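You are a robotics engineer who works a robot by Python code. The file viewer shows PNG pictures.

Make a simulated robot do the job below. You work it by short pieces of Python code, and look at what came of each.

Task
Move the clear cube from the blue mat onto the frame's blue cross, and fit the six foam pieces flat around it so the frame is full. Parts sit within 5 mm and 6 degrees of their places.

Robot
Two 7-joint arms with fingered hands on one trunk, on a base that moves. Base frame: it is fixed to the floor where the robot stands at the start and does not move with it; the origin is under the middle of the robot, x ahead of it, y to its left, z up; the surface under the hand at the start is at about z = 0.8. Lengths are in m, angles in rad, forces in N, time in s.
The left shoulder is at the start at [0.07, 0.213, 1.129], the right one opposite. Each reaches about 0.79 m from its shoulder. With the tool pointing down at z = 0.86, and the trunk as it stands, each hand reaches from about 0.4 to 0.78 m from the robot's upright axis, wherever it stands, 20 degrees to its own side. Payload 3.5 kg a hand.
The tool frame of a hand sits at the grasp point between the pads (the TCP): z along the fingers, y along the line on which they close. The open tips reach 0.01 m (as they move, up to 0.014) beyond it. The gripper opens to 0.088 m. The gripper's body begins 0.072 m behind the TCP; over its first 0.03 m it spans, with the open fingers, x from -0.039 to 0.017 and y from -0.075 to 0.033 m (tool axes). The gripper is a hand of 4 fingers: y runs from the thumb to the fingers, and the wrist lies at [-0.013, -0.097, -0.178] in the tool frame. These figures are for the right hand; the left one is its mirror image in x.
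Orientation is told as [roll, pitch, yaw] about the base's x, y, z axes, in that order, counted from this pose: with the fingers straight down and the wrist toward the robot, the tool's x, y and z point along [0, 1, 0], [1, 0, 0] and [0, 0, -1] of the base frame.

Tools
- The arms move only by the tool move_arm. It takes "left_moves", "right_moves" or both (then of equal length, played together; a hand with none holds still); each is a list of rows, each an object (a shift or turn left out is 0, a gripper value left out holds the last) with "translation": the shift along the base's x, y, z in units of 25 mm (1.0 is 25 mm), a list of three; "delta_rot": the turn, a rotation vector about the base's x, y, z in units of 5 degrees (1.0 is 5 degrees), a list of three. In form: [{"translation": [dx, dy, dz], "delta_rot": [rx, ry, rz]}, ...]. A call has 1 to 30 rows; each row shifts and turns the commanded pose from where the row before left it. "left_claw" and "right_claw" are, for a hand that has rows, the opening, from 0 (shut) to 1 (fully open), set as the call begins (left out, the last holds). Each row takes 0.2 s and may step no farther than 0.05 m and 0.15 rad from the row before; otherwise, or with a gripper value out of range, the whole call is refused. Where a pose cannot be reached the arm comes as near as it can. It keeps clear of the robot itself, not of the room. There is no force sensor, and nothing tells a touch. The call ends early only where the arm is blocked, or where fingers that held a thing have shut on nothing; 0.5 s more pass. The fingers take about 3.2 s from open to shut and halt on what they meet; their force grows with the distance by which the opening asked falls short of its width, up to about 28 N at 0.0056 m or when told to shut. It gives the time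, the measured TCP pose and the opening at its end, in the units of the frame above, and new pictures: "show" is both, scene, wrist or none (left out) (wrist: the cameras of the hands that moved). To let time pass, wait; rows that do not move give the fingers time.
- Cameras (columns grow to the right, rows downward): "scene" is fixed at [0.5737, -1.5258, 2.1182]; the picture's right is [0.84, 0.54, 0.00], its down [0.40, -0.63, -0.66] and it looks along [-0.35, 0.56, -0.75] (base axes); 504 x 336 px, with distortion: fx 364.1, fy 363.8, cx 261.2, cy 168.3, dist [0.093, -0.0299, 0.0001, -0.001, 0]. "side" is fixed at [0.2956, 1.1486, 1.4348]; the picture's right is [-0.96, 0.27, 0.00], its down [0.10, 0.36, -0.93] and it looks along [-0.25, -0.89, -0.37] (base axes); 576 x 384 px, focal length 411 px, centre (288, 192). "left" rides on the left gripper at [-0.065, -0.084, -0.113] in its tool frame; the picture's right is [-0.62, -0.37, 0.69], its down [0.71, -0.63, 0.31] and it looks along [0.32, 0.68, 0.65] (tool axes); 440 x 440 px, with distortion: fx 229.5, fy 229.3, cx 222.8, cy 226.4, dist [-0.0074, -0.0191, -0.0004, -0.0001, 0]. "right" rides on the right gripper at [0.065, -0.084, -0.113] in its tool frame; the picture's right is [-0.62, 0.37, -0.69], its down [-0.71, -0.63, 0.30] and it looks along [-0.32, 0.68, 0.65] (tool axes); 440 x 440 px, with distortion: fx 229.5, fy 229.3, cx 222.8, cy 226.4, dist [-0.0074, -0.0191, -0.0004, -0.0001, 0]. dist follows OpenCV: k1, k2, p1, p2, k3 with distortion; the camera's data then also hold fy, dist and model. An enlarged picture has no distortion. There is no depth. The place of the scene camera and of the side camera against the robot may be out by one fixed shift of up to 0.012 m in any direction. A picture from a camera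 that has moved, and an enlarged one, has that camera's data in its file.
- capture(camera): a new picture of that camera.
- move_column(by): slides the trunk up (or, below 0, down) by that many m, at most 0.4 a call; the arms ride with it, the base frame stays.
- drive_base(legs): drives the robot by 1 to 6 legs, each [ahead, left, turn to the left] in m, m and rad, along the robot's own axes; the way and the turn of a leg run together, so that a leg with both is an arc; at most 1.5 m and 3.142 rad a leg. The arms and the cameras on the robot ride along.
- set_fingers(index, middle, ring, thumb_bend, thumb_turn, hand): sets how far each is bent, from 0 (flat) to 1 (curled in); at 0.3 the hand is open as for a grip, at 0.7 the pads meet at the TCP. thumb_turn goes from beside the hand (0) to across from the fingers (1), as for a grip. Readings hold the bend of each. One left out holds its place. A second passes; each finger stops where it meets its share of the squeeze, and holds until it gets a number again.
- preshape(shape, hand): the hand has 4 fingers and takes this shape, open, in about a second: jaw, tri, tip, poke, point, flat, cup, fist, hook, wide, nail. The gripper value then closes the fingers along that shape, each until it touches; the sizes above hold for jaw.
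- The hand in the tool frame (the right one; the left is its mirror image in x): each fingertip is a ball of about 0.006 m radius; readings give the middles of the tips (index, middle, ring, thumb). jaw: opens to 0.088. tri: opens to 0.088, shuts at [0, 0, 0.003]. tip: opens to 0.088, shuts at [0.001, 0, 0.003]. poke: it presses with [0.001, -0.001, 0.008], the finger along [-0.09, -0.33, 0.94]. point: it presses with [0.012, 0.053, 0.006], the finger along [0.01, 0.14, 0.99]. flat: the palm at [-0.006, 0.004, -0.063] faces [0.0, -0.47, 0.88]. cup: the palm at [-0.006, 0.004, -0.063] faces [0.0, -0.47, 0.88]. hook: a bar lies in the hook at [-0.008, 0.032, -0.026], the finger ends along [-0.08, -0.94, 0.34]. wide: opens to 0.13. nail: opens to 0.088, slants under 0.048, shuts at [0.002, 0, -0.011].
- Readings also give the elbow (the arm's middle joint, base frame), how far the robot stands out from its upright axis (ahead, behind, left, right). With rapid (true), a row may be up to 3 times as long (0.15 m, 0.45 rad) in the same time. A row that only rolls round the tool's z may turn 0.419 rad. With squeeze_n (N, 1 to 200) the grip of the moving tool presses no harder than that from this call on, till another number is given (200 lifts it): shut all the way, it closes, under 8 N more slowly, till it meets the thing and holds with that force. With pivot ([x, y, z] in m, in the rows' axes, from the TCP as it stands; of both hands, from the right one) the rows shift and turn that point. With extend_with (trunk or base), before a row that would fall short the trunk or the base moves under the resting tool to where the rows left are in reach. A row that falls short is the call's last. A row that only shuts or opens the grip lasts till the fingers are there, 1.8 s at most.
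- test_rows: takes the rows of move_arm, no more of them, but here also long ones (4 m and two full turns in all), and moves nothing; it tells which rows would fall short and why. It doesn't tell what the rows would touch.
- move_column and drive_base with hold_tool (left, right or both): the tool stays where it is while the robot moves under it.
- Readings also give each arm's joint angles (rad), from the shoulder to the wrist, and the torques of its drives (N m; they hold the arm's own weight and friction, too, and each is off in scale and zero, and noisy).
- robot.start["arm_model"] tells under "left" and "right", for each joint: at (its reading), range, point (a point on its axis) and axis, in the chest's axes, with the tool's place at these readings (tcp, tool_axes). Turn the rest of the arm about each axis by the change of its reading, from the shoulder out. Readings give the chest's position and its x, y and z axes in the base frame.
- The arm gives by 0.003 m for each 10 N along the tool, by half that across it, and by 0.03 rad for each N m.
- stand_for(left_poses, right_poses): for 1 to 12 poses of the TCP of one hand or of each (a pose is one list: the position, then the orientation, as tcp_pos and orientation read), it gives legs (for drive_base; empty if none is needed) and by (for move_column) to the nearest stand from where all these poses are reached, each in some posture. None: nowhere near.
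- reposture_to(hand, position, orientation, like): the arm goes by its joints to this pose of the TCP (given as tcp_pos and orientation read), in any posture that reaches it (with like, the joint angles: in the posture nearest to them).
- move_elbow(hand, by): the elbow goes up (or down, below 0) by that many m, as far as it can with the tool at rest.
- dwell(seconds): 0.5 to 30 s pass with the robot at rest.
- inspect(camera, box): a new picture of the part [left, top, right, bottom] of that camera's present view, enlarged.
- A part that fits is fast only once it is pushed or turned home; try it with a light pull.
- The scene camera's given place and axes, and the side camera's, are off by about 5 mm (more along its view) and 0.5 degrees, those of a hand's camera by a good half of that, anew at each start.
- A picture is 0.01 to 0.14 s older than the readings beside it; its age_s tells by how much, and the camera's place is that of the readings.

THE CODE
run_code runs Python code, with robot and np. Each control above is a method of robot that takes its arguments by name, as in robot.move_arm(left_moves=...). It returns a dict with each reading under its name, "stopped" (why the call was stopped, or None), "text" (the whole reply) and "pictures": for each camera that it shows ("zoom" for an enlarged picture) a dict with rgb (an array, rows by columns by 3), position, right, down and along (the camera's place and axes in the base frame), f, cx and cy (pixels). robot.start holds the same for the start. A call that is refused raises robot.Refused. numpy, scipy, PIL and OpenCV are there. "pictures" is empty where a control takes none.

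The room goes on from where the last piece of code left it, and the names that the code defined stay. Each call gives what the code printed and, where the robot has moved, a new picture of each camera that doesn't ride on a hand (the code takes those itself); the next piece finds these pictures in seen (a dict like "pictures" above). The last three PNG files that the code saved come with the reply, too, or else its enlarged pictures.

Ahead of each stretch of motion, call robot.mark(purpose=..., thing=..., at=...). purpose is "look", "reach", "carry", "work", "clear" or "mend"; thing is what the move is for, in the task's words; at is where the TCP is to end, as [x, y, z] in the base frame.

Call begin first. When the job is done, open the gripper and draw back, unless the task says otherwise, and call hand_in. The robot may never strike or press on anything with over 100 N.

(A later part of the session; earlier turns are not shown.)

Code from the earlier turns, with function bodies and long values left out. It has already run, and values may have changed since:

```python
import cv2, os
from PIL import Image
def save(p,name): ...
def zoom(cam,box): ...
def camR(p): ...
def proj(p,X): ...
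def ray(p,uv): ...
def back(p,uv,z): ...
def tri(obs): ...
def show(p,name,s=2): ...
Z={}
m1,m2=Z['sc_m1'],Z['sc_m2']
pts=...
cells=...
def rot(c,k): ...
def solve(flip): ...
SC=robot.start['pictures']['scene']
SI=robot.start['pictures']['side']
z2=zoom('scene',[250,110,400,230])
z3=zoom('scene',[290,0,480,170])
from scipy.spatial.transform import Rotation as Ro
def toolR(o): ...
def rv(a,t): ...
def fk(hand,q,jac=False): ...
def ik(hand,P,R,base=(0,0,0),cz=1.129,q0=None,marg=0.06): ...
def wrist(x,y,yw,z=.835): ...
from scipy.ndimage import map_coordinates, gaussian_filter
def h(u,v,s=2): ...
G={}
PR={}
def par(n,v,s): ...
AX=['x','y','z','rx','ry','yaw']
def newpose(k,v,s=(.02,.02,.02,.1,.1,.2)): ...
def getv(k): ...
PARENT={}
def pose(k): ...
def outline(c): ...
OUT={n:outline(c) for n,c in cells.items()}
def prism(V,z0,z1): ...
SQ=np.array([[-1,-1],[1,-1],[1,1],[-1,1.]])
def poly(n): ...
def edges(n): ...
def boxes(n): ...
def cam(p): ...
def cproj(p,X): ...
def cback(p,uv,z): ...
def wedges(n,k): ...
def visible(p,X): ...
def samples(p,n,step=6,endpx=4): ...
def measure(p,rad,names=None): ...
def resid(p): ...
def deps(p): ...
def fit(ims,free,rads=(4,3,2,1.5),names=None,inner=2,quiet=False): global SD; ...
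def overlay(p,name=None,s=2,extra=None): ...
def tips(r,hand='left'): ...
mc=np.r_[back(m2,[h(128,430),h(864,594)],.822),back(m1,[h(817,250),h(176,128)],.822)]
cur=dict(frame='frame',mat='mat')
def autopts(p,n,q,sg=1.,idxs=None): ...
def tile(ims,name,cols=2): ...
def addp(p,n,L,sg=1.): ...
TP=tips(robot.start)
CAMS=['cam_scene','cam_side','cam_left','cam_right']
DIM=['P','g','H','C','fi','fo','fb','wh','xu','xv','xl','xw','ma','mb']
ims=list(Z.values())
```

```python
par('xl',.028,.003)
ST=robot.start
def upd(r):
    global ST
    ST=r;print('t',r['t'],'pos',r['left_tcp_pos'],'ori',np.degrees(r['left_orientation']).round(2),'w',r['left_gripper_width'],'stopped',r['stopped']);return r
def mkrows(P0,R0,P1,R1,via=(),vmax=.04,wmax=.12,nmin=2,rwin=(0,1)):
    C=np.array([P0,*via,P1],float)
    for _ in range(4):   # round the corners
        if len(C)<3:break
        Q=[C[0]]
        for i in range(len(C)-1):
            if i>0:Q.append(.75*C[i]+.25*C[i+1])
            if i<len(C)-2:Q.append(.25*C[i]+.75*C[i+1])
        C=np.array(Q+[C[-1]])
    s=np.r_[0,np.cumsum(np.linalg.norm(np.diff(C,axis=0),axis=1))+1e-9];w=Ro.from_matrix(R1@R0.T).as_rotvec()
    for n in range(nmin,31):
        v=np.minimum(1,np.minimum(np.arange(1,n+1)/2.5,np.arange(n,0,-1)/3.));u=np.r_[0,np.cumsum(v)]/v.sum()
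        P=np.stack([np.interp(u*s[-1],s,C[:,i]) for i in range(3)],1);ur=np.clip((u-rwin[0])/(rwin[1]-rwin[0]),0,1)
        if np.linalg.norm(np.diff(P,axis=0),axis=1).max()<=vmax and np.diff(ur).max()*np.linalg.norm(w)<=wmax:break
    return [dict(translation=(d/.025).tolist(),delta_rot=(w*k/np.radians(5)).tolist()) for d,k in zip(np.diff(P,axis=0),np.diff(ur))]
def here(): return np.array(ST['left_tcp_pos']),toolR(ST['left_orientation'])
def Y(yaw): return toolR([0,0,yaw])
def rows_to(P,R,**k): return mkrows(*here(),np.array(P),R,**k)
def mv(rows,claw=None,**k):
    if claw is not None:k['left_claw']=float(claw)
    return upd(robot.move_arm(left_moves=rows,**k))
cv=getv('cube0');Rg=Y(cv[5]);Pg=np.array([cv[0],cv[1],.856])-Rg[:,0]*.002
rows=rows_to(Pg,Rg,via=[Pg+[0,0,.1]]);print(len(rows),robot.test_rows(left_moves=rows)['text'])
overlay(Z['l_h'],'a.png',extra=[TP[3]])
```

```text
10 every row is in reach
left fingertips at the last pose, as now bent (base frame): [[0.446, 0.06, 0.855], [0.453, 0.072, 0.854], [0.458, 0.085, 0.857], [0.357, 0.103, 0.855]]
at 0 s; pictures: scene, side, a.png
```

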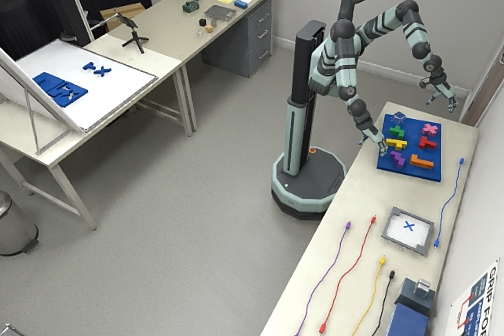

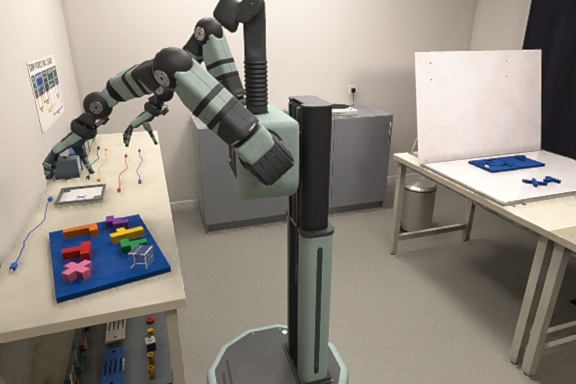

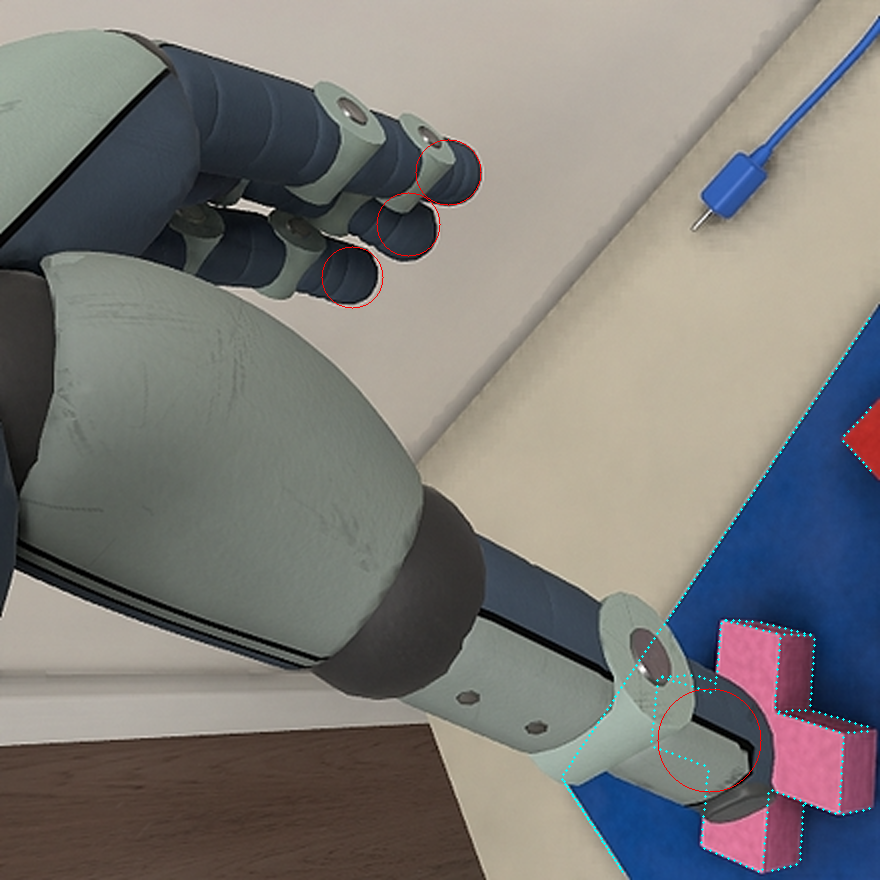

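```python
robot.mark(purpose="reach",thing="clear cube",at=Pg.tolist())
upd(robot.preshape(shape='tri',hand='left'));print(ST['left_fingertips'])
mv(rows_to(Pg+[0,0,.045],Rg,via=[Pg+[0,0,.11]]),claw=.75);print(ST['text'])
ALL=list(Z.values());NS=0
newpose('s0',[0]*6,[.0004]*3+[.002]*3);newpose('sr',[0]*6,[.0004]*3+[.002]*3)
for p in ALL:
    if p['cam']=='left':p['shot']='s0'
    if p['cam']=='right':p['shot']='sr'
SHOTS=['s0','sr']
def boxat(full,X,size):
    u=proj(full,X)[0];H_,W_=full['rgb'].shape[:2];w=size*W_/H_
    x0=np.clip(u[0]-w/2,0,W_-w);y0=np.clip(u[1]-size/2,0,H_-size);return [round(x0),round(y0),round(x0)+round(w),round(y0)+round(size)]
def snap(X,r=.06,wide=True,fixed=('scene','side')):
    global NS,LF
    NS+=1;sh='s%d'%NS;newpose(sh,[0]*6,[.0005]*3+[.002]*3);SHOTS.append(sh)
    LF=robot.capture(camera='left')['pictures']['left'];X=np.array(X,float)
    sz=np.clip(2*r*229.5/max(.03,(X-LF['position'])@LF['along']),74,440)
    o=[zoom('left',boxat(LF,X,sz))]+([zoom('left',[0,0,440,440])] if wide else [])
    for p in o:p['shot']=sh
    if 'scene' in fixed:o.append(zoom('scene',boxat(SC,X,56)))
    if 'side' in fixed:o.append(zoom('side',boxat(SI,X,64)))
    for p in o:p['objs']=dict(cur);p['pts']=[];p['st']=ST
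    return o
S1=snap([cv[0],cv[1],.86])
tile([overlay(p,s=1.5,extra=tips(ST)) for p in S1],'a.png')
```

```text
t 0.9 pos [0.5615, -0.0282, 1.061] ori [0.06 0.17 0.  ] w 0.0862 stopped None
[[-0.0073, 0.0497, 0.0021], [0.0066, 0.0498, 0.0036], [0.021, -0.0069, -0.0421], [0.0004, -0.05, 0.0016]]
t 3.9 pos [0.4038, 0.0839, 0.9032] ori [  0.11   0.   -22.86] w 0.0513 stopped None
t: 3.9
left_tcp_pos: [0.4038, 0.0839, 0.9032]
left_orientation: [0.002, 0.0, -0.399]
left_gripper_width: 0.0513
left_shape: tri
left_bend: [0.4, 0.49, 0.97, 0.5, 1.0]
left_fingertips: [[-0.0069, 0.0331, 0.006], [0.007, 0.0307, 0.0035], [0.0211, -0.0061, -0.0484], [-0.0008, -0.0202, 0.0018]]
left_joint angles: [2.347, 0.36, 0.714, 2.41, 0.607, 0.482, -0.192]
left_joint torques: [10.7, -0.19, 4.49, -1.25, -0.2, 0.44, 0.04]
left_elbow: [0.2878, 0.2999, 1.3124]
right_tcp_pos: [0.3986, -0.3962, 1.0354]
right_orientation: [0.001, 0.002, 0.0]
right_gripper_width: 0.0879
right_shape: jaw
right_bend: [0.3, 0.3, 0.3, 0.3, 0.97]
right_fingertips: [[0.005, 0.0486, 0.0022], [-0.0091, 0.0501, 0.0038], [-0.0226, 0.0509, 0.0005], [-0.0005, -0.0506, 0.0011]]
right_joint angles: [2.958, 0.117, -0.838, 2.213, -0.531, -0.209, -0.578]
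right_joint torques: [6.34, -5.36, 0.0, -3.84, -0.46, 0.22, -0.03]
right_elbow: [0.1427, -0.2691, 1.4116]
left joints allow a turn about the tool's z of: [2.967, -3.84]
trunk travel left (down, up): [-0.692, 0.148]
robot x, y, heading: [-0.0007, -0.0021, -0.004]
stands out: [0.463, 0.265, 0.37, 0.458]
chest position: [0.0019, -0.0, 1.1297]
chest axes: [[1.0, 0.0, -0.0023], [0.0, 1.0, 0.0006], [0.0023, -0.0006, 1.0]]
at 4 s; pictures: scene, side, a.png
```

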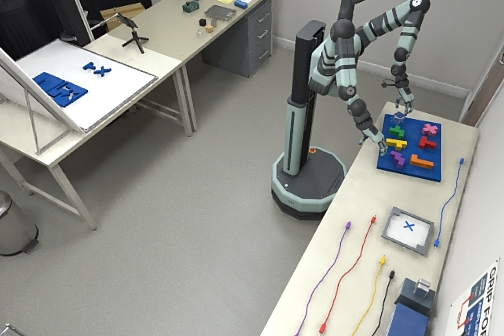

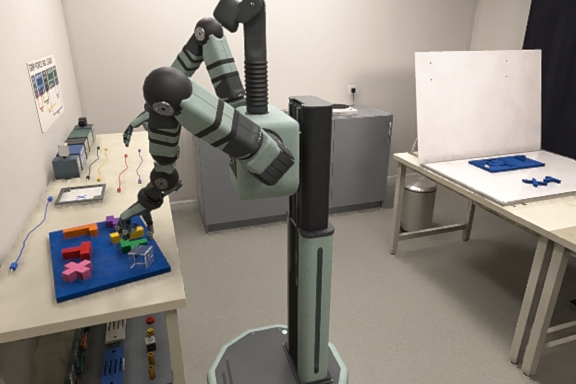

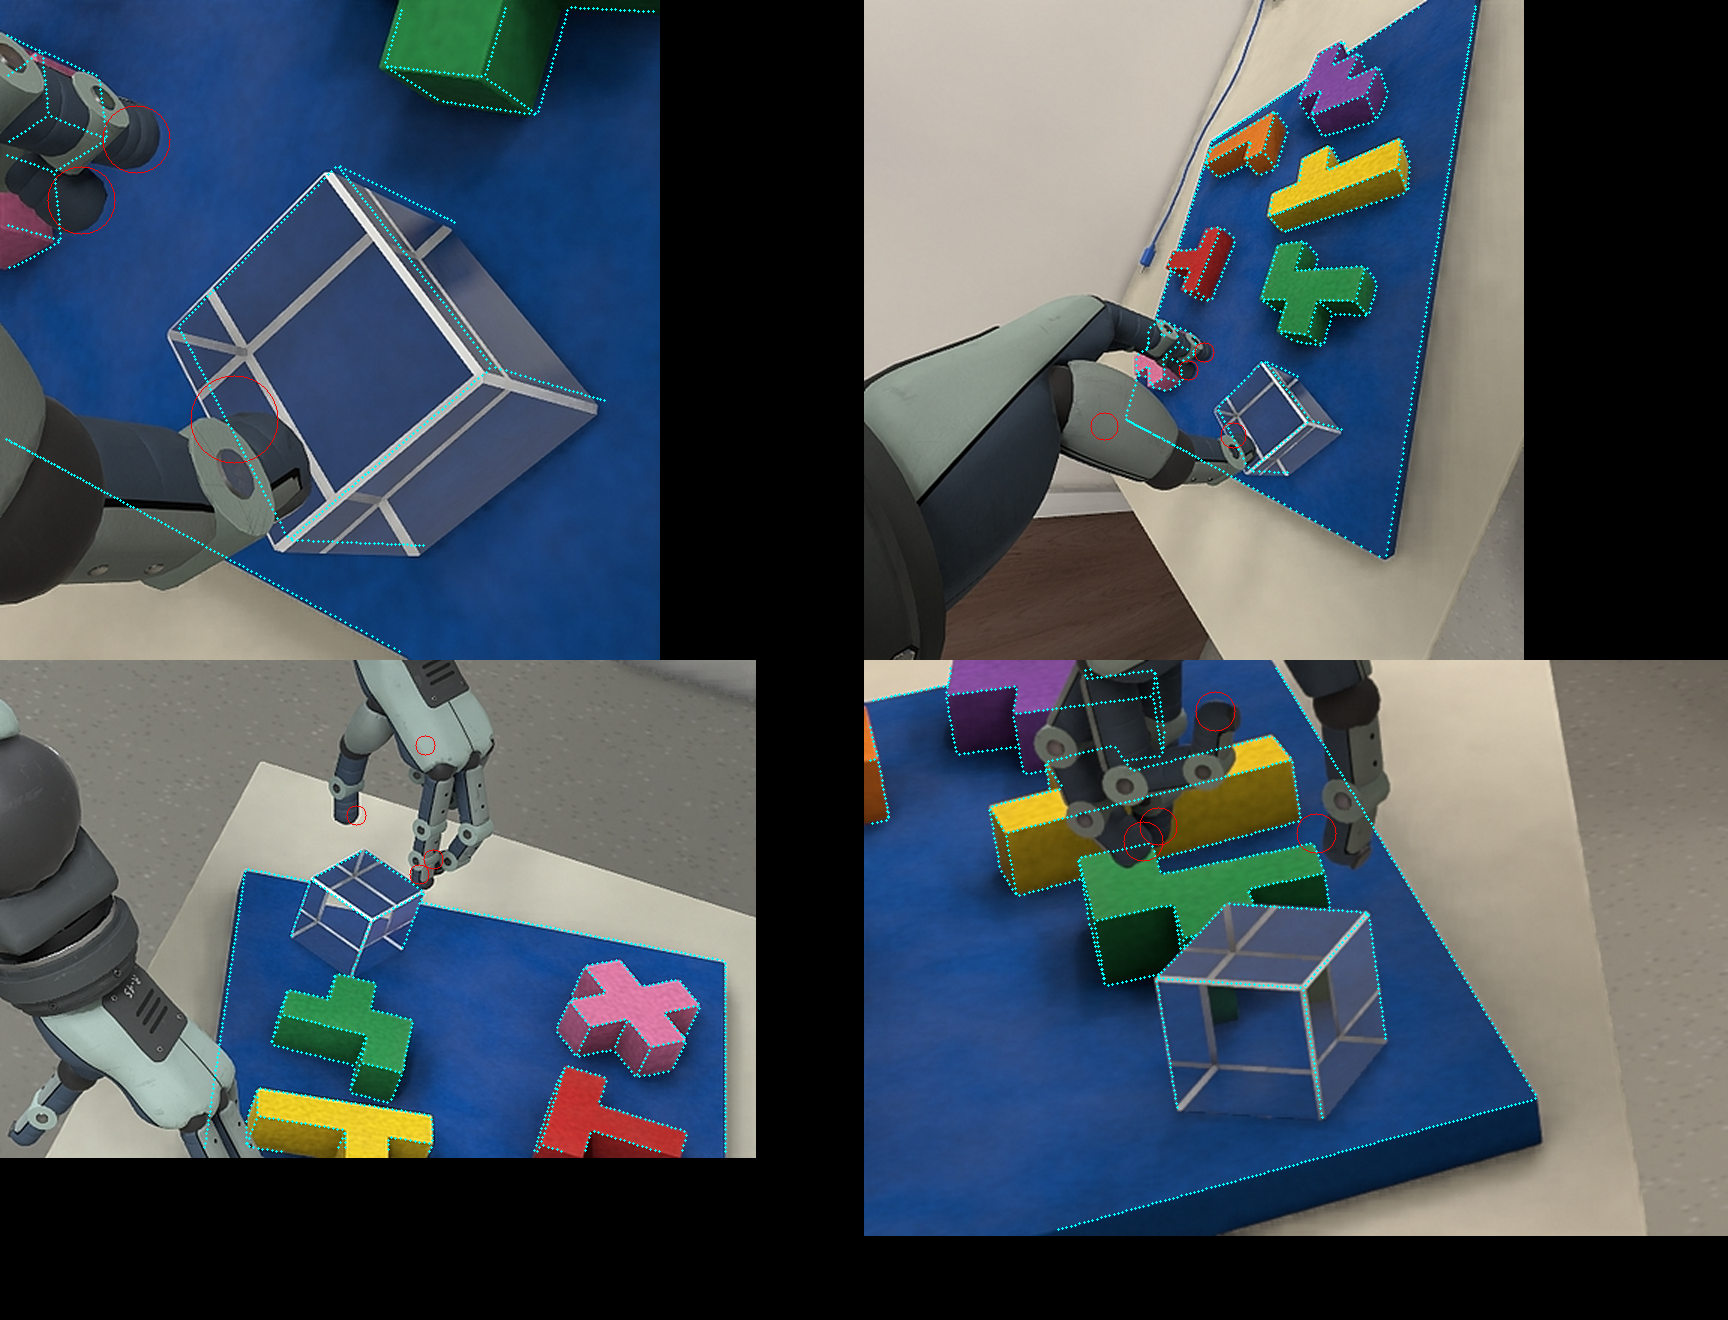

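```python
r=robot.capture(camera='left');print(r.keys());print(r['text'])
r=robot.test_rows(left_moves=[dict(translation=[0,0,0])]);print(r.keys(),r['text'])
S1=snap([cv[0],cv[1],.88])
tile([overlay(p,s=1.5,extra=tips(ST)) for p in S1],'a.png')
```

```text
dict_keys(['stopped', 'text', 'taken', 'pictures'])
taken
dict_keys(['stopped', 'text', 'every row is in reach', 'left fingertips at the last pose, as now bent (base frame)', 'pictures']) every row is in reach
left fingertips at the last pose, as now bent (base frame): [[0.433, 0.063, 0.896], [0.438, 0.076, 0.899], [0.406, 0.105, 0.949], [0.374, 0.096, 0.899]]
at 4 s; pictures: scene, side, a.png
```

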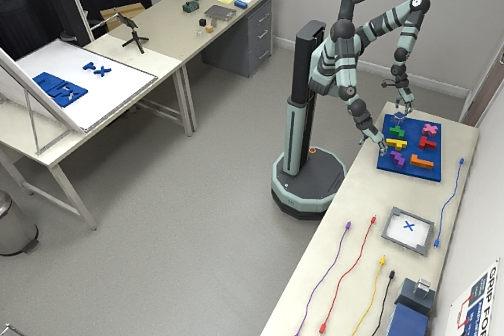

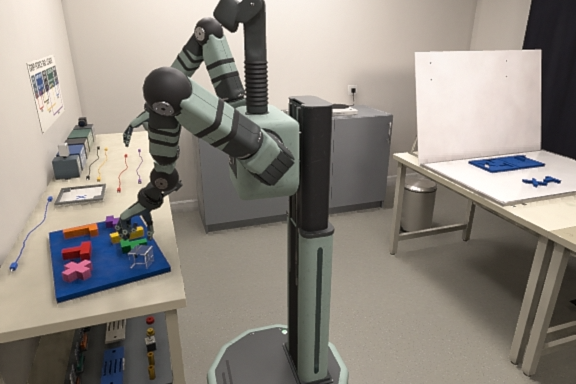

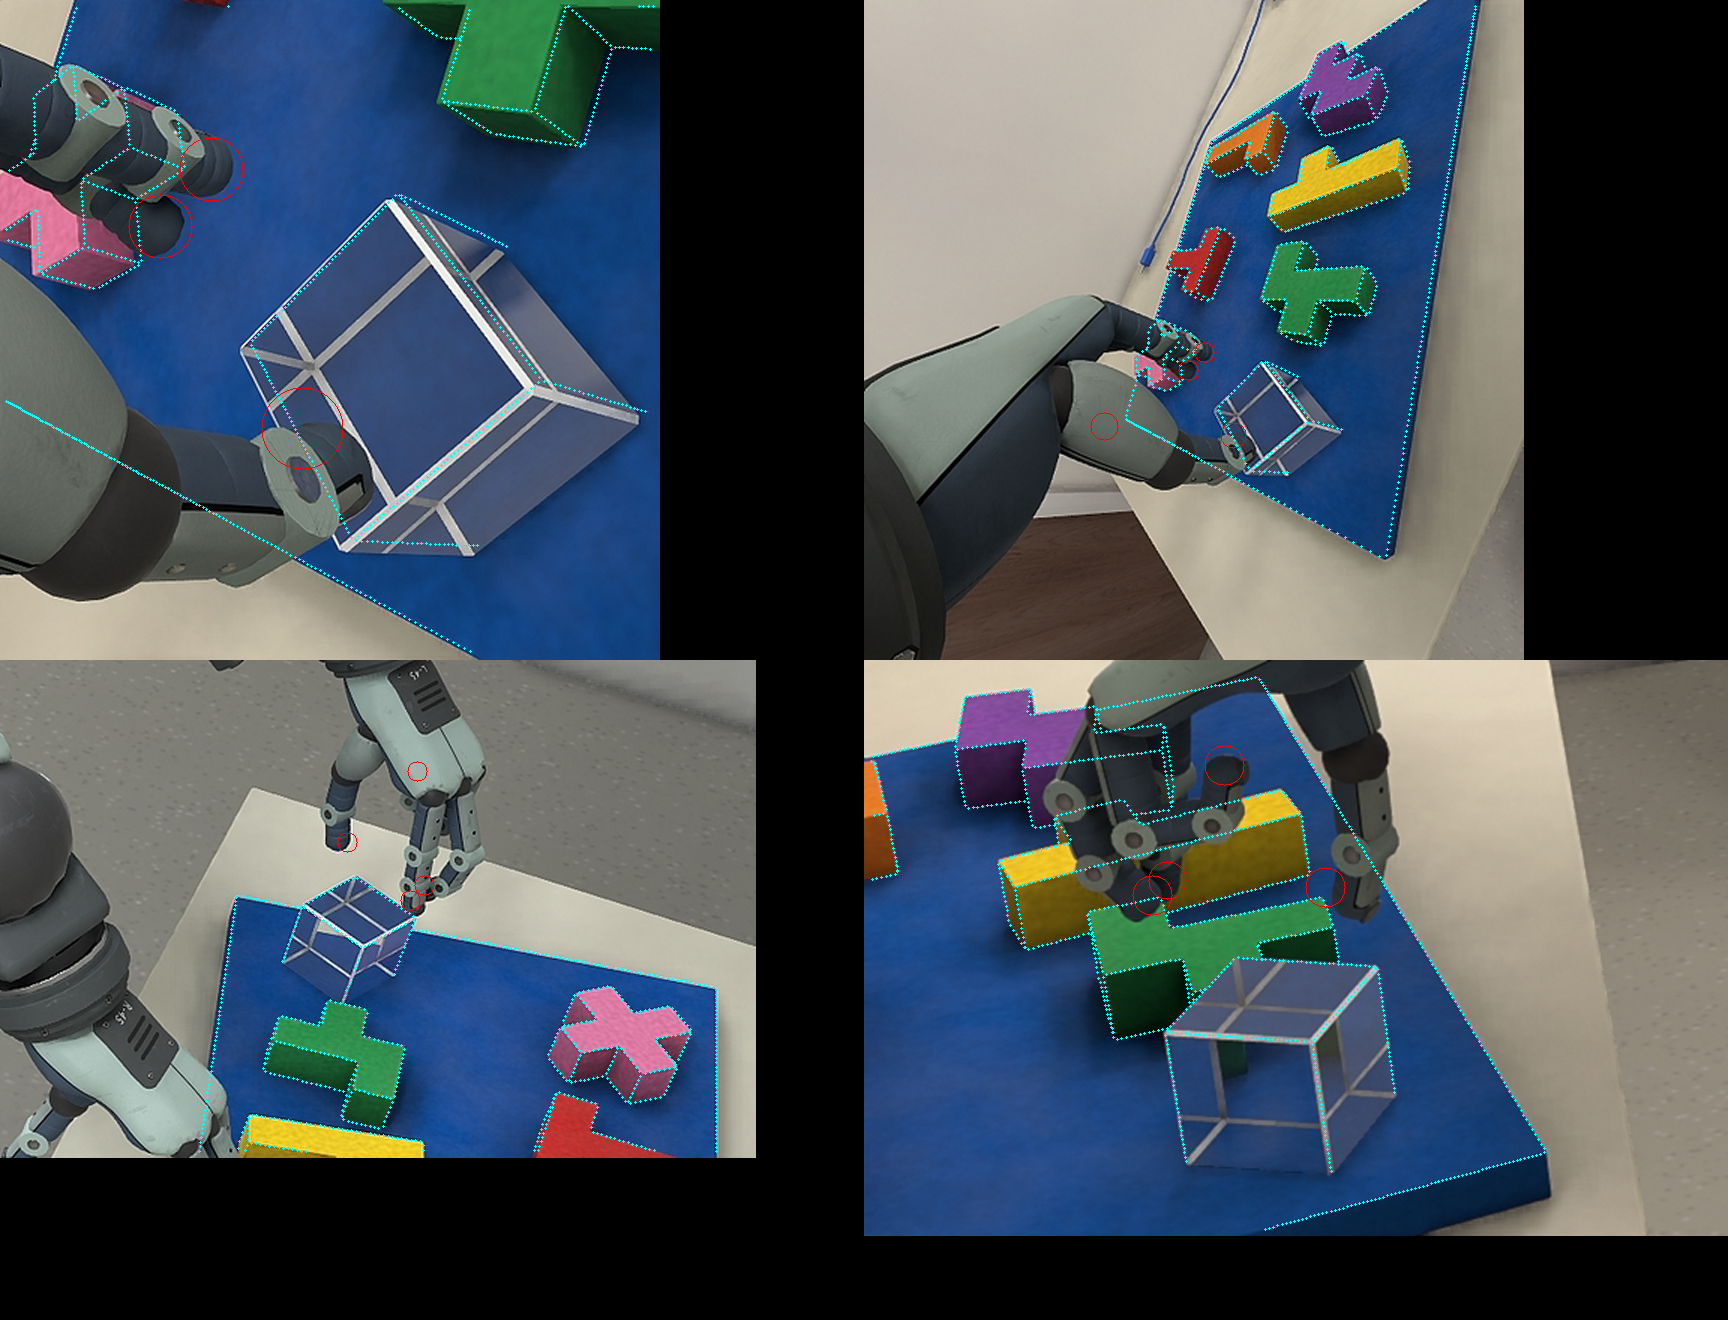

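```python
upd(robot.dwell(seconds=0.5));print(ST['left_bend'],ST['left_fingertips'])
S1=snap([cv[0],cv[1],.88])
S1.append(zoom('left',[215,20,415,220]));S1[-1].update(shot=S1[0]['shot'],objs=dict(cur),pts=[],st=ST)
ALL+=S1
def bundle(rads=(5,4,3,2,1.5),extra=()):
    ks={k for p in ALL for k in p['objs'].values()}
    fit(ALL,CAMS+list(ks)+['matz']+DIM+[p['shot'] for p in ALL if p.get('shot')]+list(extra),rads=rads)
    for k in CAMS+list(cur.values())+['matz']: print(k,getv(k))
    print({n:round(float(G[n])*1000,2) for n in DIM})
bundle((9,7,5,4,3,2,1.5));print(getv('s0'),getv(S1[0]['shot']))
tile([overlay(p,s=1.5,extra=tips(ST)) for p in S1[:4]],'a.png')
```

```text
t 4.5 pos [0.4035, 0.0836, 0.9037] ori [  0.06   0.   -22.69] w 0.0656 stopped None
[0.39, 0.4, 0.95, 0.41, 0.99] [[-0.0067, 0.0392, 0.0036], [0.0071, 0.0387, 0.0031], [0.021, -0.0063, -0.0459], [-0.0004, -0.0399, 0.002]]
[('scene', 416, 0.13), ('side', 459, 0.2), ('right', 330, 0.18), ('scene', 384, 0.17), ('scene', 442, 0.2), ('side', 633, 0.17), ('side', 700, 0.19), ('side', 425, 0.24), ('side', 470, 0.16), ('left', 328, 0.15), ('left', 312, 0.12), ('left', 278, 0.13), ('right', 370, 0.14), ('scene', 33, 0.91), ('side', 24, 0.28), ('left', 122, 0.12), ('left', 233, 0.18), ('left', 318, 0.13), ('scene', 249, 0.22), ('side', 390, 0.2), ('left', 633, 0.18)]
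cam_scene [-0.0001  0.0106 -0.0045 -0.0001 -0.0021 -0.0044]
cam_side [-0.0004  0.0071  0.0133 -0.005  -0.0037  0.0001]
cam_left [ 0.0034 -0.002   0.0078  0.0003  0.0013 -0.0006]
cam_right [ 0.     -0.0019 -0.0017 -0.002  -0.0032 -0.0067]
frame [ 0.6555 -0.5336  0.8106  0.      0.      0.0423]
mat [ 0.5156 -0.0397  0.      0.      0.      0.2521]
green0 [ 0.4341 -0.0052  0.      0.      0.      0.1839]
pink0 [0.5657 0.0934 0.     0.     0.     0.8104]
yellow0 [ 0.458  -0.0892  0.      0.      0.      0.325 ]
red0 [ 0.5758 -0.0126  0.      0.      0.      0.0916]
purple0 [ 0.4967 -0.1854  0.      0.      0.      0.0368]
orange0 [ 0.5893 -0.1513  0.      0.      0.      0.214 ]
cube0 [ 0.4052  0.0847  0.      0.      0.     -0.3985]
matz [0.     0.     0.8173 0.     0.     0.    ]
{'P': 23.92, 'g': 0.54, 'H': 23.71, 'C': 45.78, 'fi': 72.56, 'fo': 83.66, 'fb': 48.62, 'wh': 8.45, 'xu': 0.05, 'xv': 24.02, 'xl': 24.76, 'xw': 4.11, 'ma': 139.53, 'mb': 199.7}
[-0.0003  0.0001 -0.0005  0.0009  0.0015 -0.0012] [ 0.0005 -0.0001  0.0009 -0.0009 -0.0013  0.0011]
at 5 s; pictures: scene, side, a.png
```

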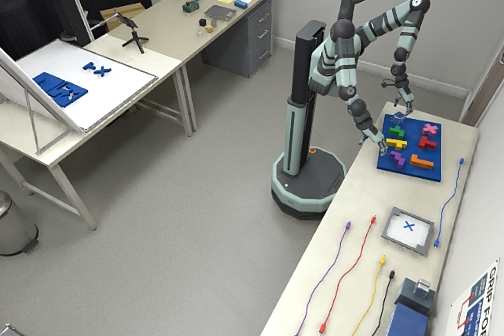

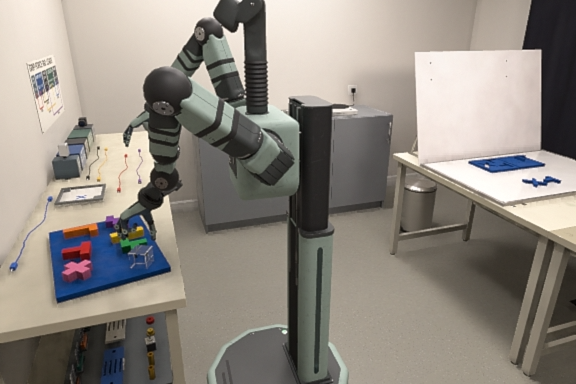

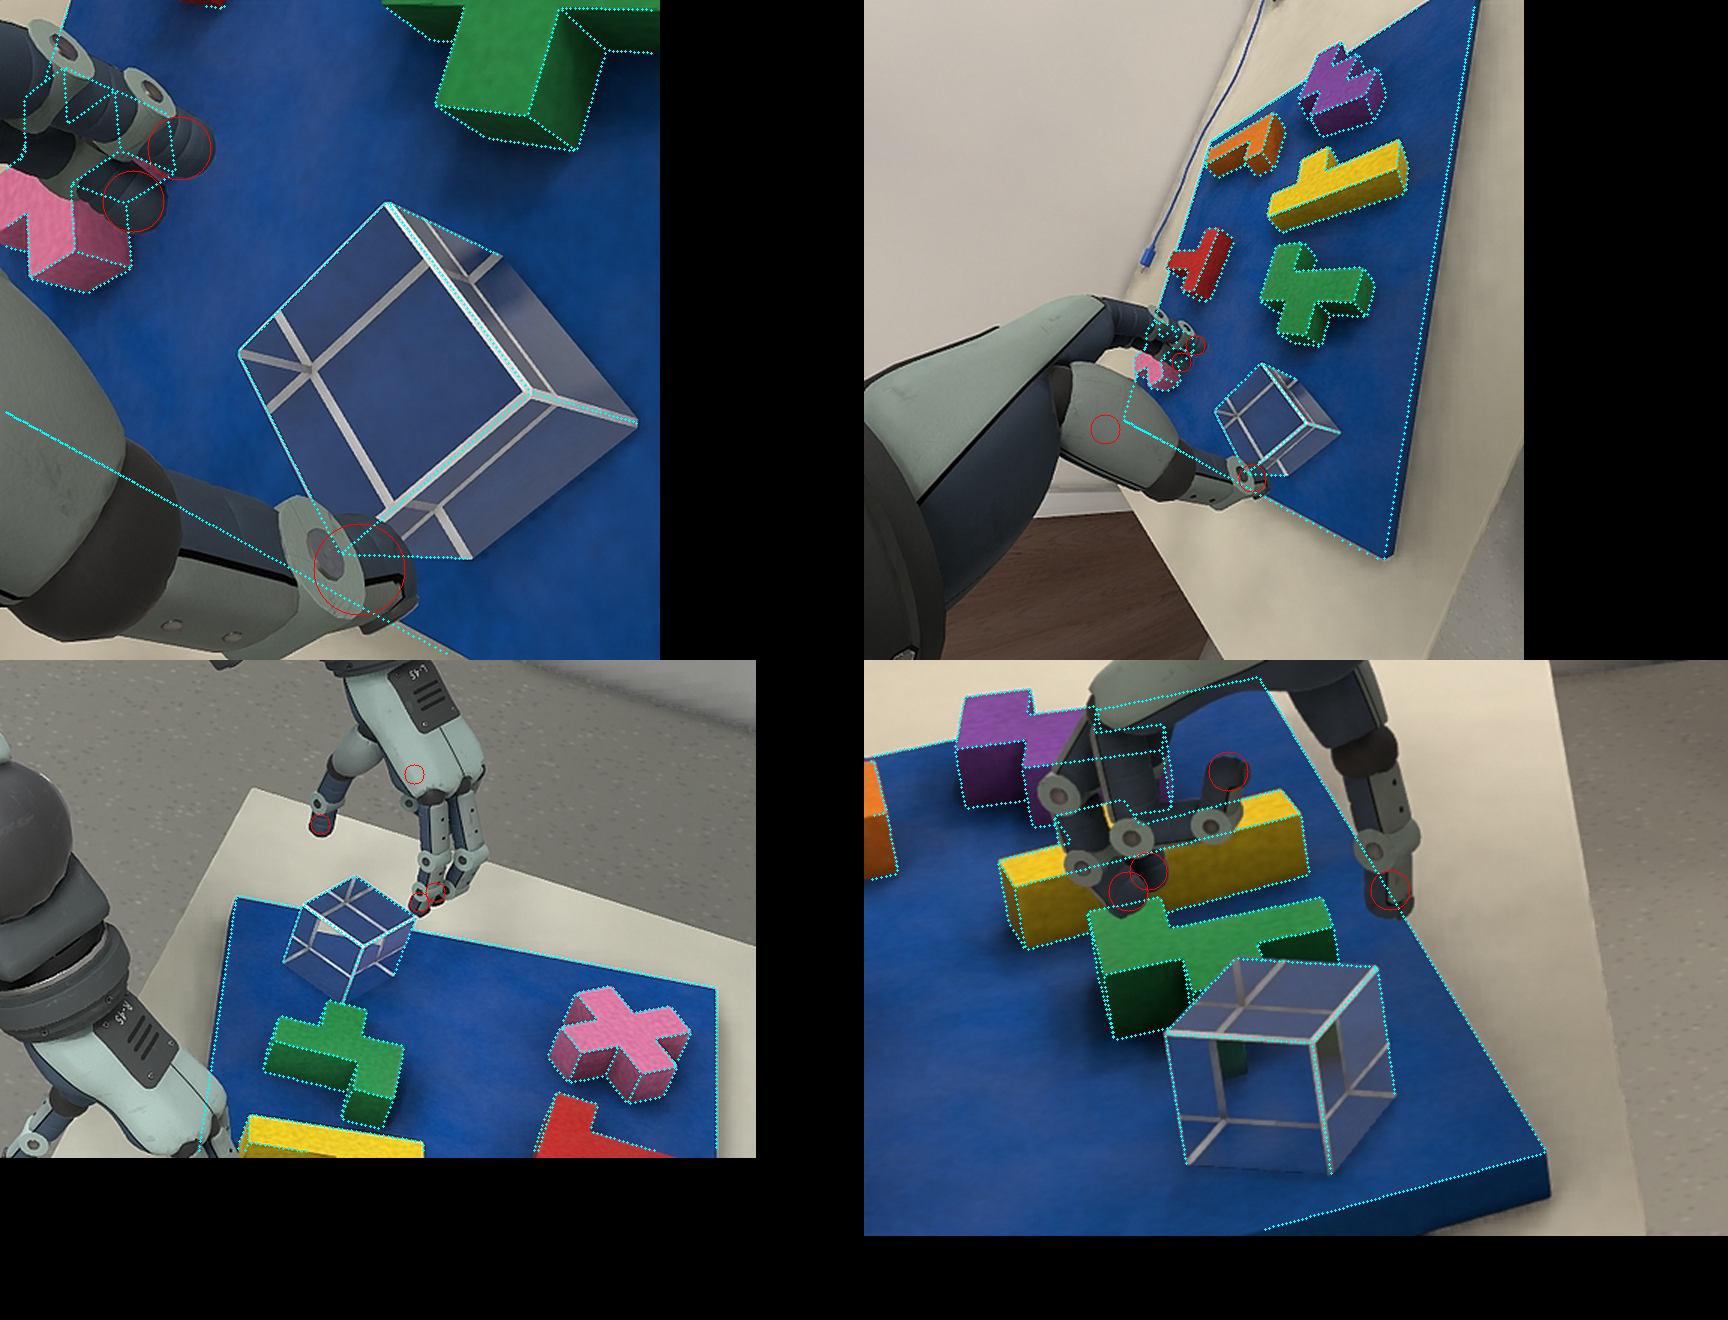

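```python
for i in range(2):
    upd(robot.dwell(seconds=0.5));print(ST['left_bend'],ST['left_fingertips'])
```

```text
t 5.0 pos [0.4035, 0.0836, 0.9037] ori [  0.    -0.11 -22.86] w 0.0655 stopped None
[0.4, 0.4, 0.95, 0.41, 0.99] [[-0.0067, 0.0392, 0.0036], [0.0071, 0.0387, 0.0031], [0.021, -0.0063, -0.0459], [-0.0004, -0.0399, 0.002]]
t 5.5 pos [0.4035, 0.0837, 0.9036] ori [  0.     0.   -22.86] w 0.0655 stopped None
[0.4, 0.4, 0.95, 0.41, 0.99] [[-0.0067, 0.0392, 0.0036], [0.0071, 0.0387, 0.0031], [0.021, -0.0063, -0.0459], [-0.0004, -0.0399, 0.002]]
at 6 s; pictures: scene, side
```

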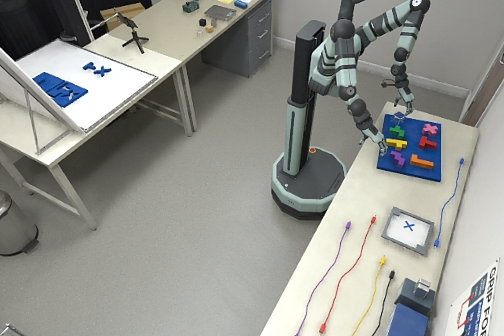

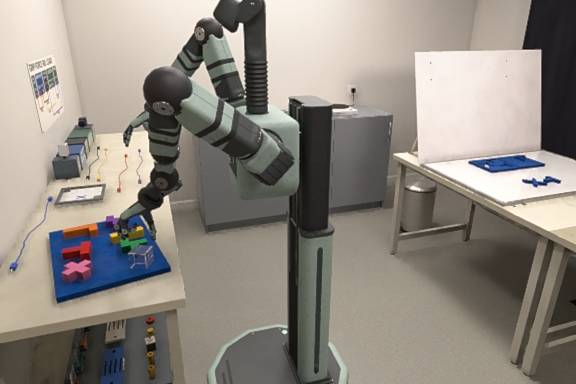

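```python
ZR=dict(translation=[0,0,0])
cv=getv('cube0');Rg=Y(cv[5]);Pg=np.array([cv[0],cv[1],.8525])
robot.mark(purpose="reach",thing="clear cube",at=Pg.tolist())
mv(rows_to(Pg,Rg,vmax=.015));print(ST['left_fingertips'])
assert ST['left_gripper_width']>.06 and np.linalg.norm(here()[0]-Pg)<.004
mv([ZR],claw=0,squeeze_n=12);print(ST['left_fingertips'],ST['left_bend'])
S2=snap([cv[0],cv[1],.85])
tile([overlay(p,s=1.5,extra=tips(ST)) for p in S2],'a.png')
```

```text
t 7.0 pos [0.4061, 0.0844, 0.8503] ori [ -0.11   0.   -22.86] w 0.0656 stopped None
[[-0.0067, 0.0392, 0.0036], [0.0071, 0.0387, 0.0031], [0.021, -0.0063, -0.0459], [-0.0004, -0.0399, 0.002]]
t 9.1 pos [0.4062, 0.0845, 0.8506] ori [  0.06   0.   -22.69] w 0.0407 stopped None
[[-0.0069, 0.0263, 0.0041], [0.007, 0.0265, 0.0029], [0.0205, -0.0064, -0.0517], [-0.0003, -0.0286, 0.0028]] [0.52, 0.52, 0.99, 0.51, 1.0]
at 9 s; pictures: scene, side, a.png
```

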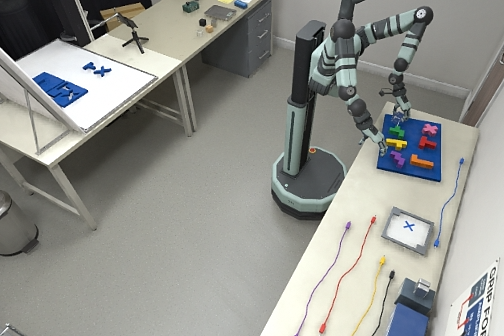

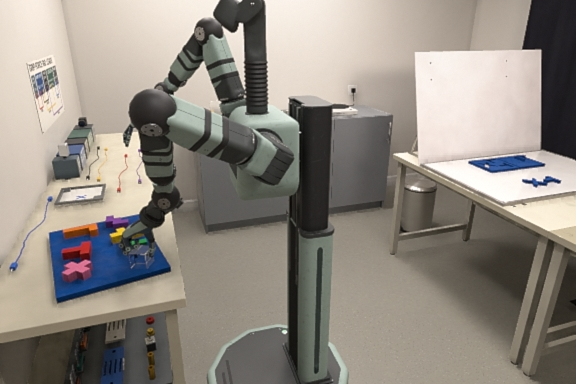

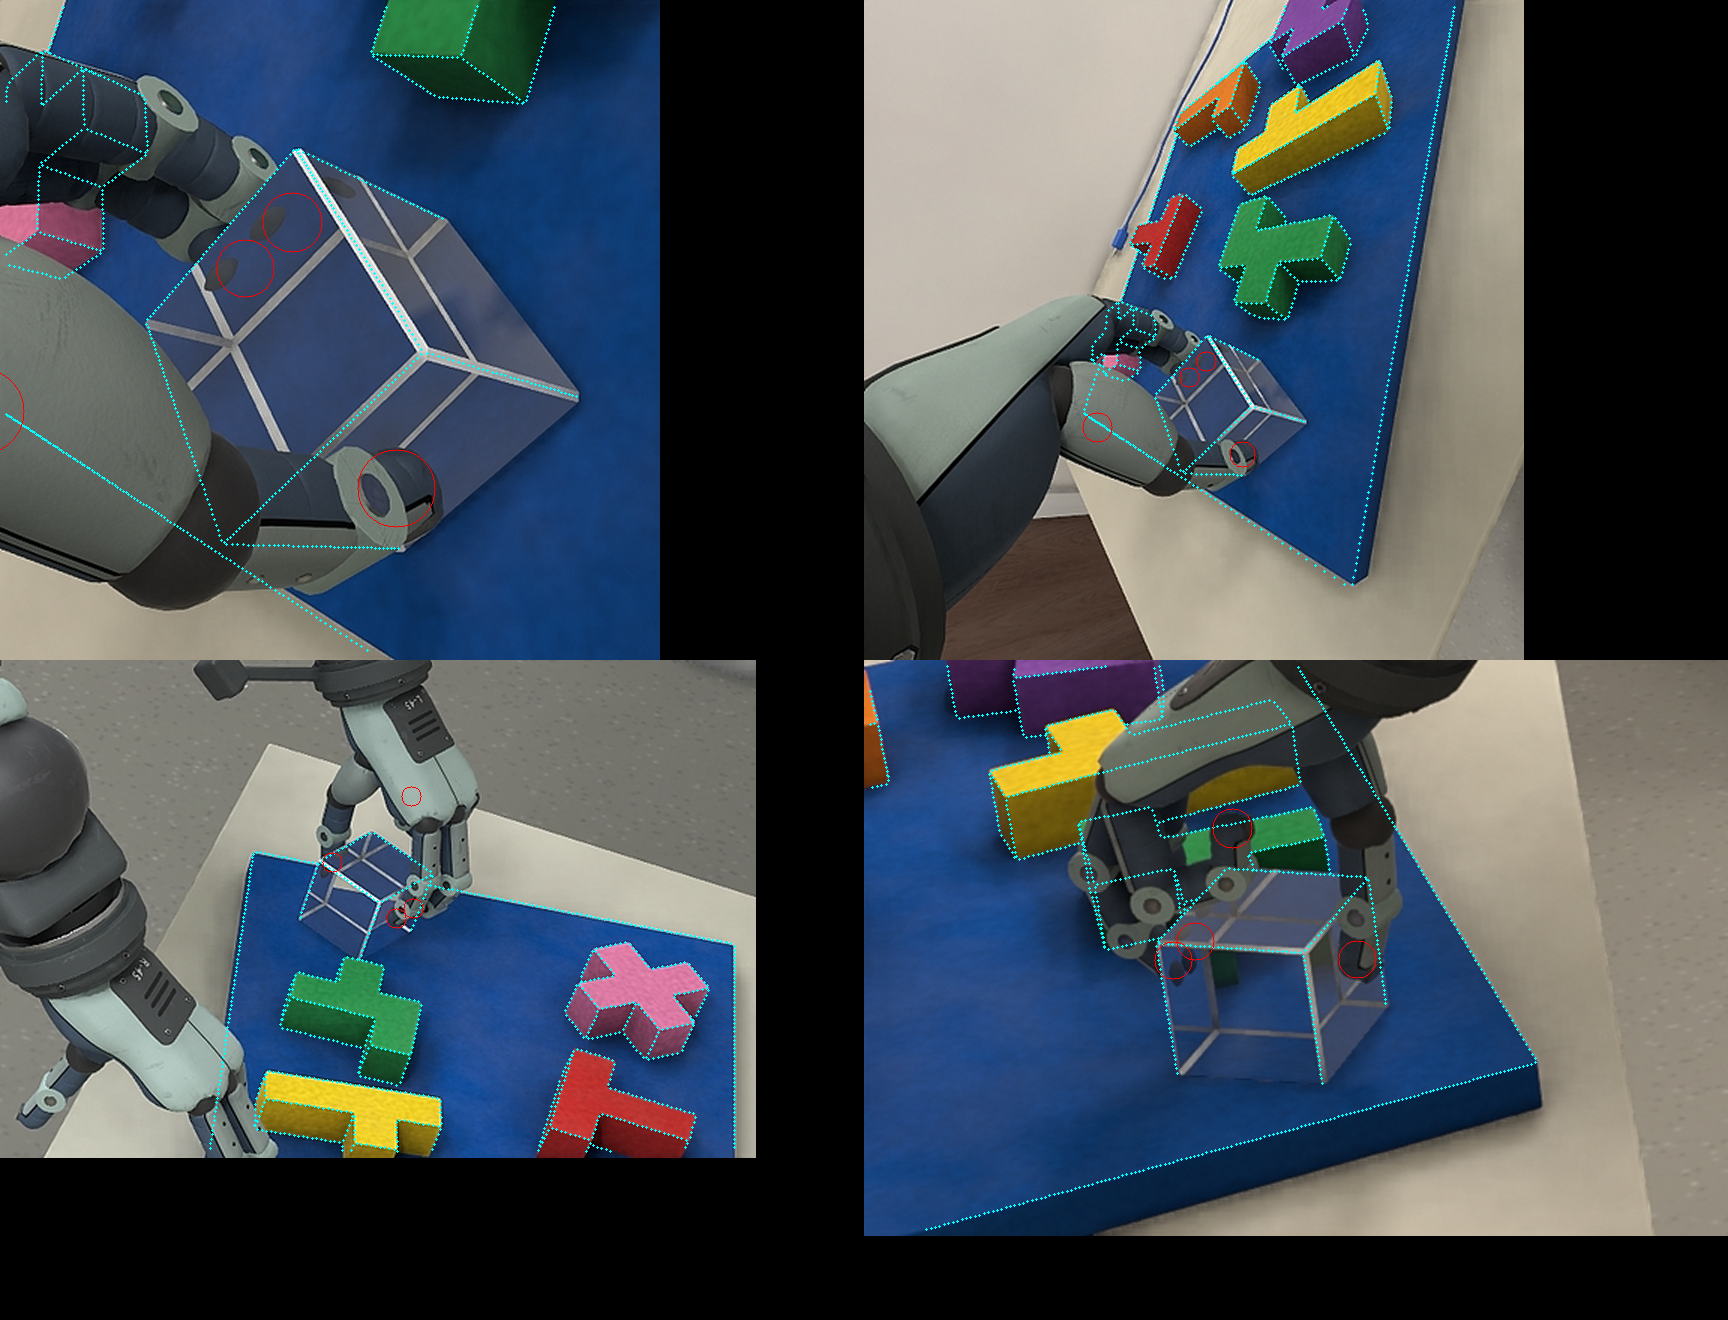

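```python
CMD=[np.array([.4067,.0848,.8499]),Rg.copy()]
def go(P,R,claw=None,sq=None,test=True,**k):
    rows=mkrows(CMD[0],CMD[1],np.array(P),R,**k)
    if test:
        t_=robot.test_rows(left_moves=rows)['text']
        assert t_.startswith('every row is in reach'),t_
    mv(rows,claw,**({} if sq is None else dict(squeeze_n=sq)))
    CMD[0]=np.array(P,float);CMD[1]=R.copy()
    print('   err mm',((here()[0]-CMD[0])*1e3).round(1),'deg',np.degrees(Ro.from_matrix(here()[1]@R.T).as_rotvec()).round(2),'q',ST['left_joint angles'])
    assert ST['stopped'] is None,ST['text']
z2.update(objs={},pts=[]);z3.update(objs={},pts=[])
print('table edge',cback(z2,[h(461,663),h(820,0)],.8),cback(z3,[h(519,395),h(868,505)],.8))
robot.mark(purpose="carry",thing="clear cube",at=[.655,-.51,.845])
go(CMD[0]+[0,0,.08],Rg,vmax=.025)
print(ST['left_fingertips'])
S3=snap(here()[0],fixed=('side',))
tile([p['rgb'] for p in S3],'a.png',3)
```

```text
table edge [[ 0.3427 -0.7247  0.8   ]
 [ 0.3038  0.1655  0.8   ]] [[0.3019 0.2446 0.8   ]
 [0.7747 0.2665 0.8   ]]
t 10.5 pos [0.4044, 0.0843, 0.9323] ori [  0.     0.11 -22.75] w 0.0404 stopped None
   err mm [-2.3 -0.5  2.4] deg [0.04 0.11 0.09] q [2.442, 0.393, 0.749, 2.421, 0.635, 0.375, -0.173]
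[[-0.0069, 0.0263, 0.0041], [0.007, 0.0265, 0.0029], [0.0209, -0.0044, -0.0551], [-0.0003, -0.0286, 0.0028]]
at 11 s; pictures: scene, side, a.png
```

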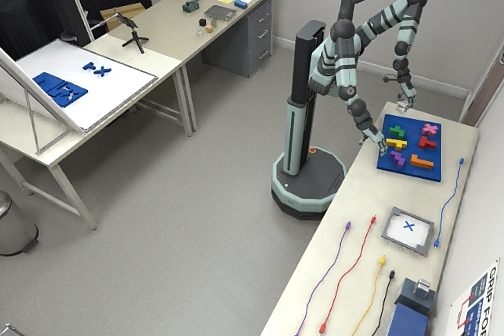

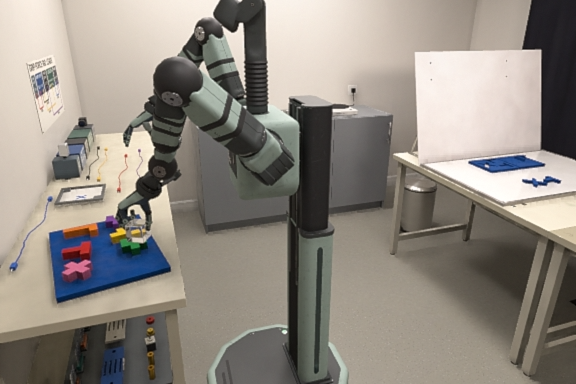

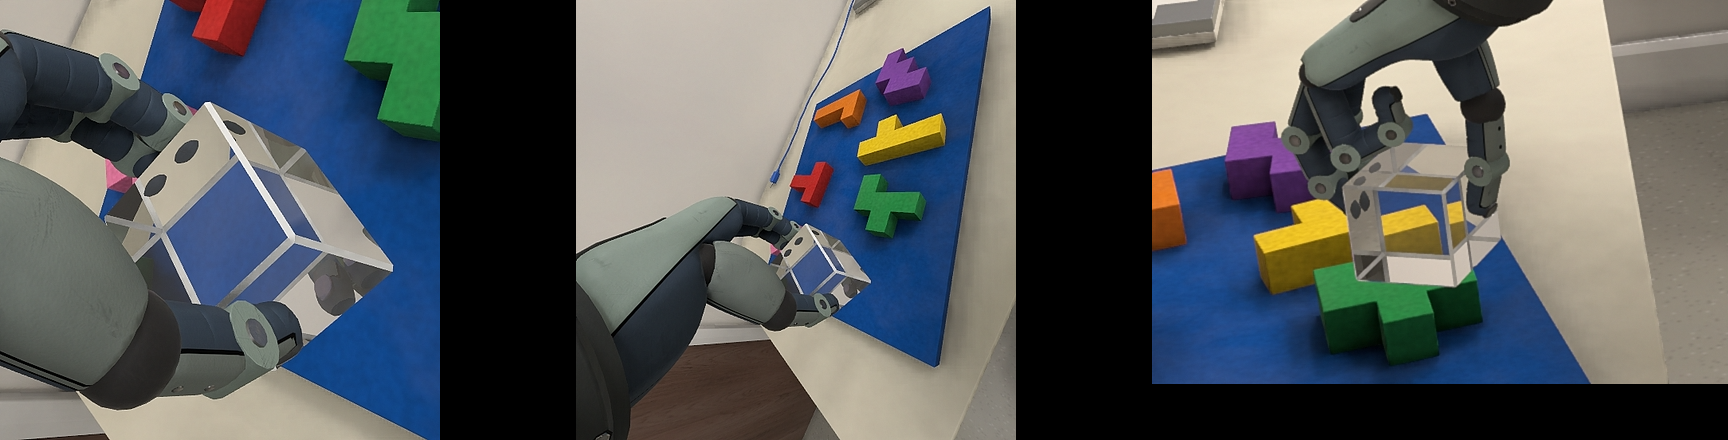

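```python
r=robot.drive_base(legs=[[0.037,-0.438,0],[0,0,-0.366]]);upd(r);print(r['text'])
```

```text
t 14.3 pos [0.4466, -0.5068, 0.9315] ori [  0.11   0.   -43.49] w 0.041 stopped None
t: 14.3
left_tcp_pos: [0.4466, -0.5068, 0.9315]
left_orientation: [0.002, 0.0, -0.759]
left_gripper_width: 0.041
left_shape: tri
left_bend: [0.52, 0.52, 1.0, 0.51, 1.0]
left_fingertips: [[-0.008, 0.0258, 0.0028], [0.0088, 0.0255, 0.0036], [0.0209, -0.0044, -0.0551], [0.0013, -0.0294, 0.0024]]
left_joint angles: [2.442, 0.391, 0.749, 2.421, 0.635, 0.375, -0.173]
left_joint torques: [10.03, -0.1, 4.47, -2.02, -0.17, 0.55, 0.04]
left_elbow: [0.3998, -0.2435, 1.3304]
right_tcp_pos: [0.2706, -0.9527, 1.0347]
right_orientation: [0.005, 0.0, -0.362]
right_gripper_width: 0.0879
right_shape: jaw
right_bend: [0.3, 0.3, 0.3, 0.3, 0.97]
right_fingertips: [[0.005, 0.0486, 0.0022], [-0.0091, 0.0501, 0.0038], [-0.0226, 0.0509, 0.0005], [-0.0005, -0.0506, 0.0011]]
right_joint angles: [2.958, 0.119, -0.838, 2.213, -0.531, -0.208, -0.579]
right_joint torques: [5.81, -5.37, 0.55, -4.1, -0.55, 0.24, -0.03]
right_elbow: [0.0758, -0.7441, 1.4097]
trunk travel left (down, up): [-0.692, 0.148]
robot x, y, heading: [0.0393, -0.4401, -0.359]
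stands out: [0.463, 0.265, 0.377, 0.46]
chest position: [0.0399, -0.4426, 1.1282]
chest axes: [[0.9351, -0.3545, -0.0023], [0.3545, 0.9351, 0.0019], [0.0015, -0.0026, 1.0]]
at 14 s; pictures: scene, side
```

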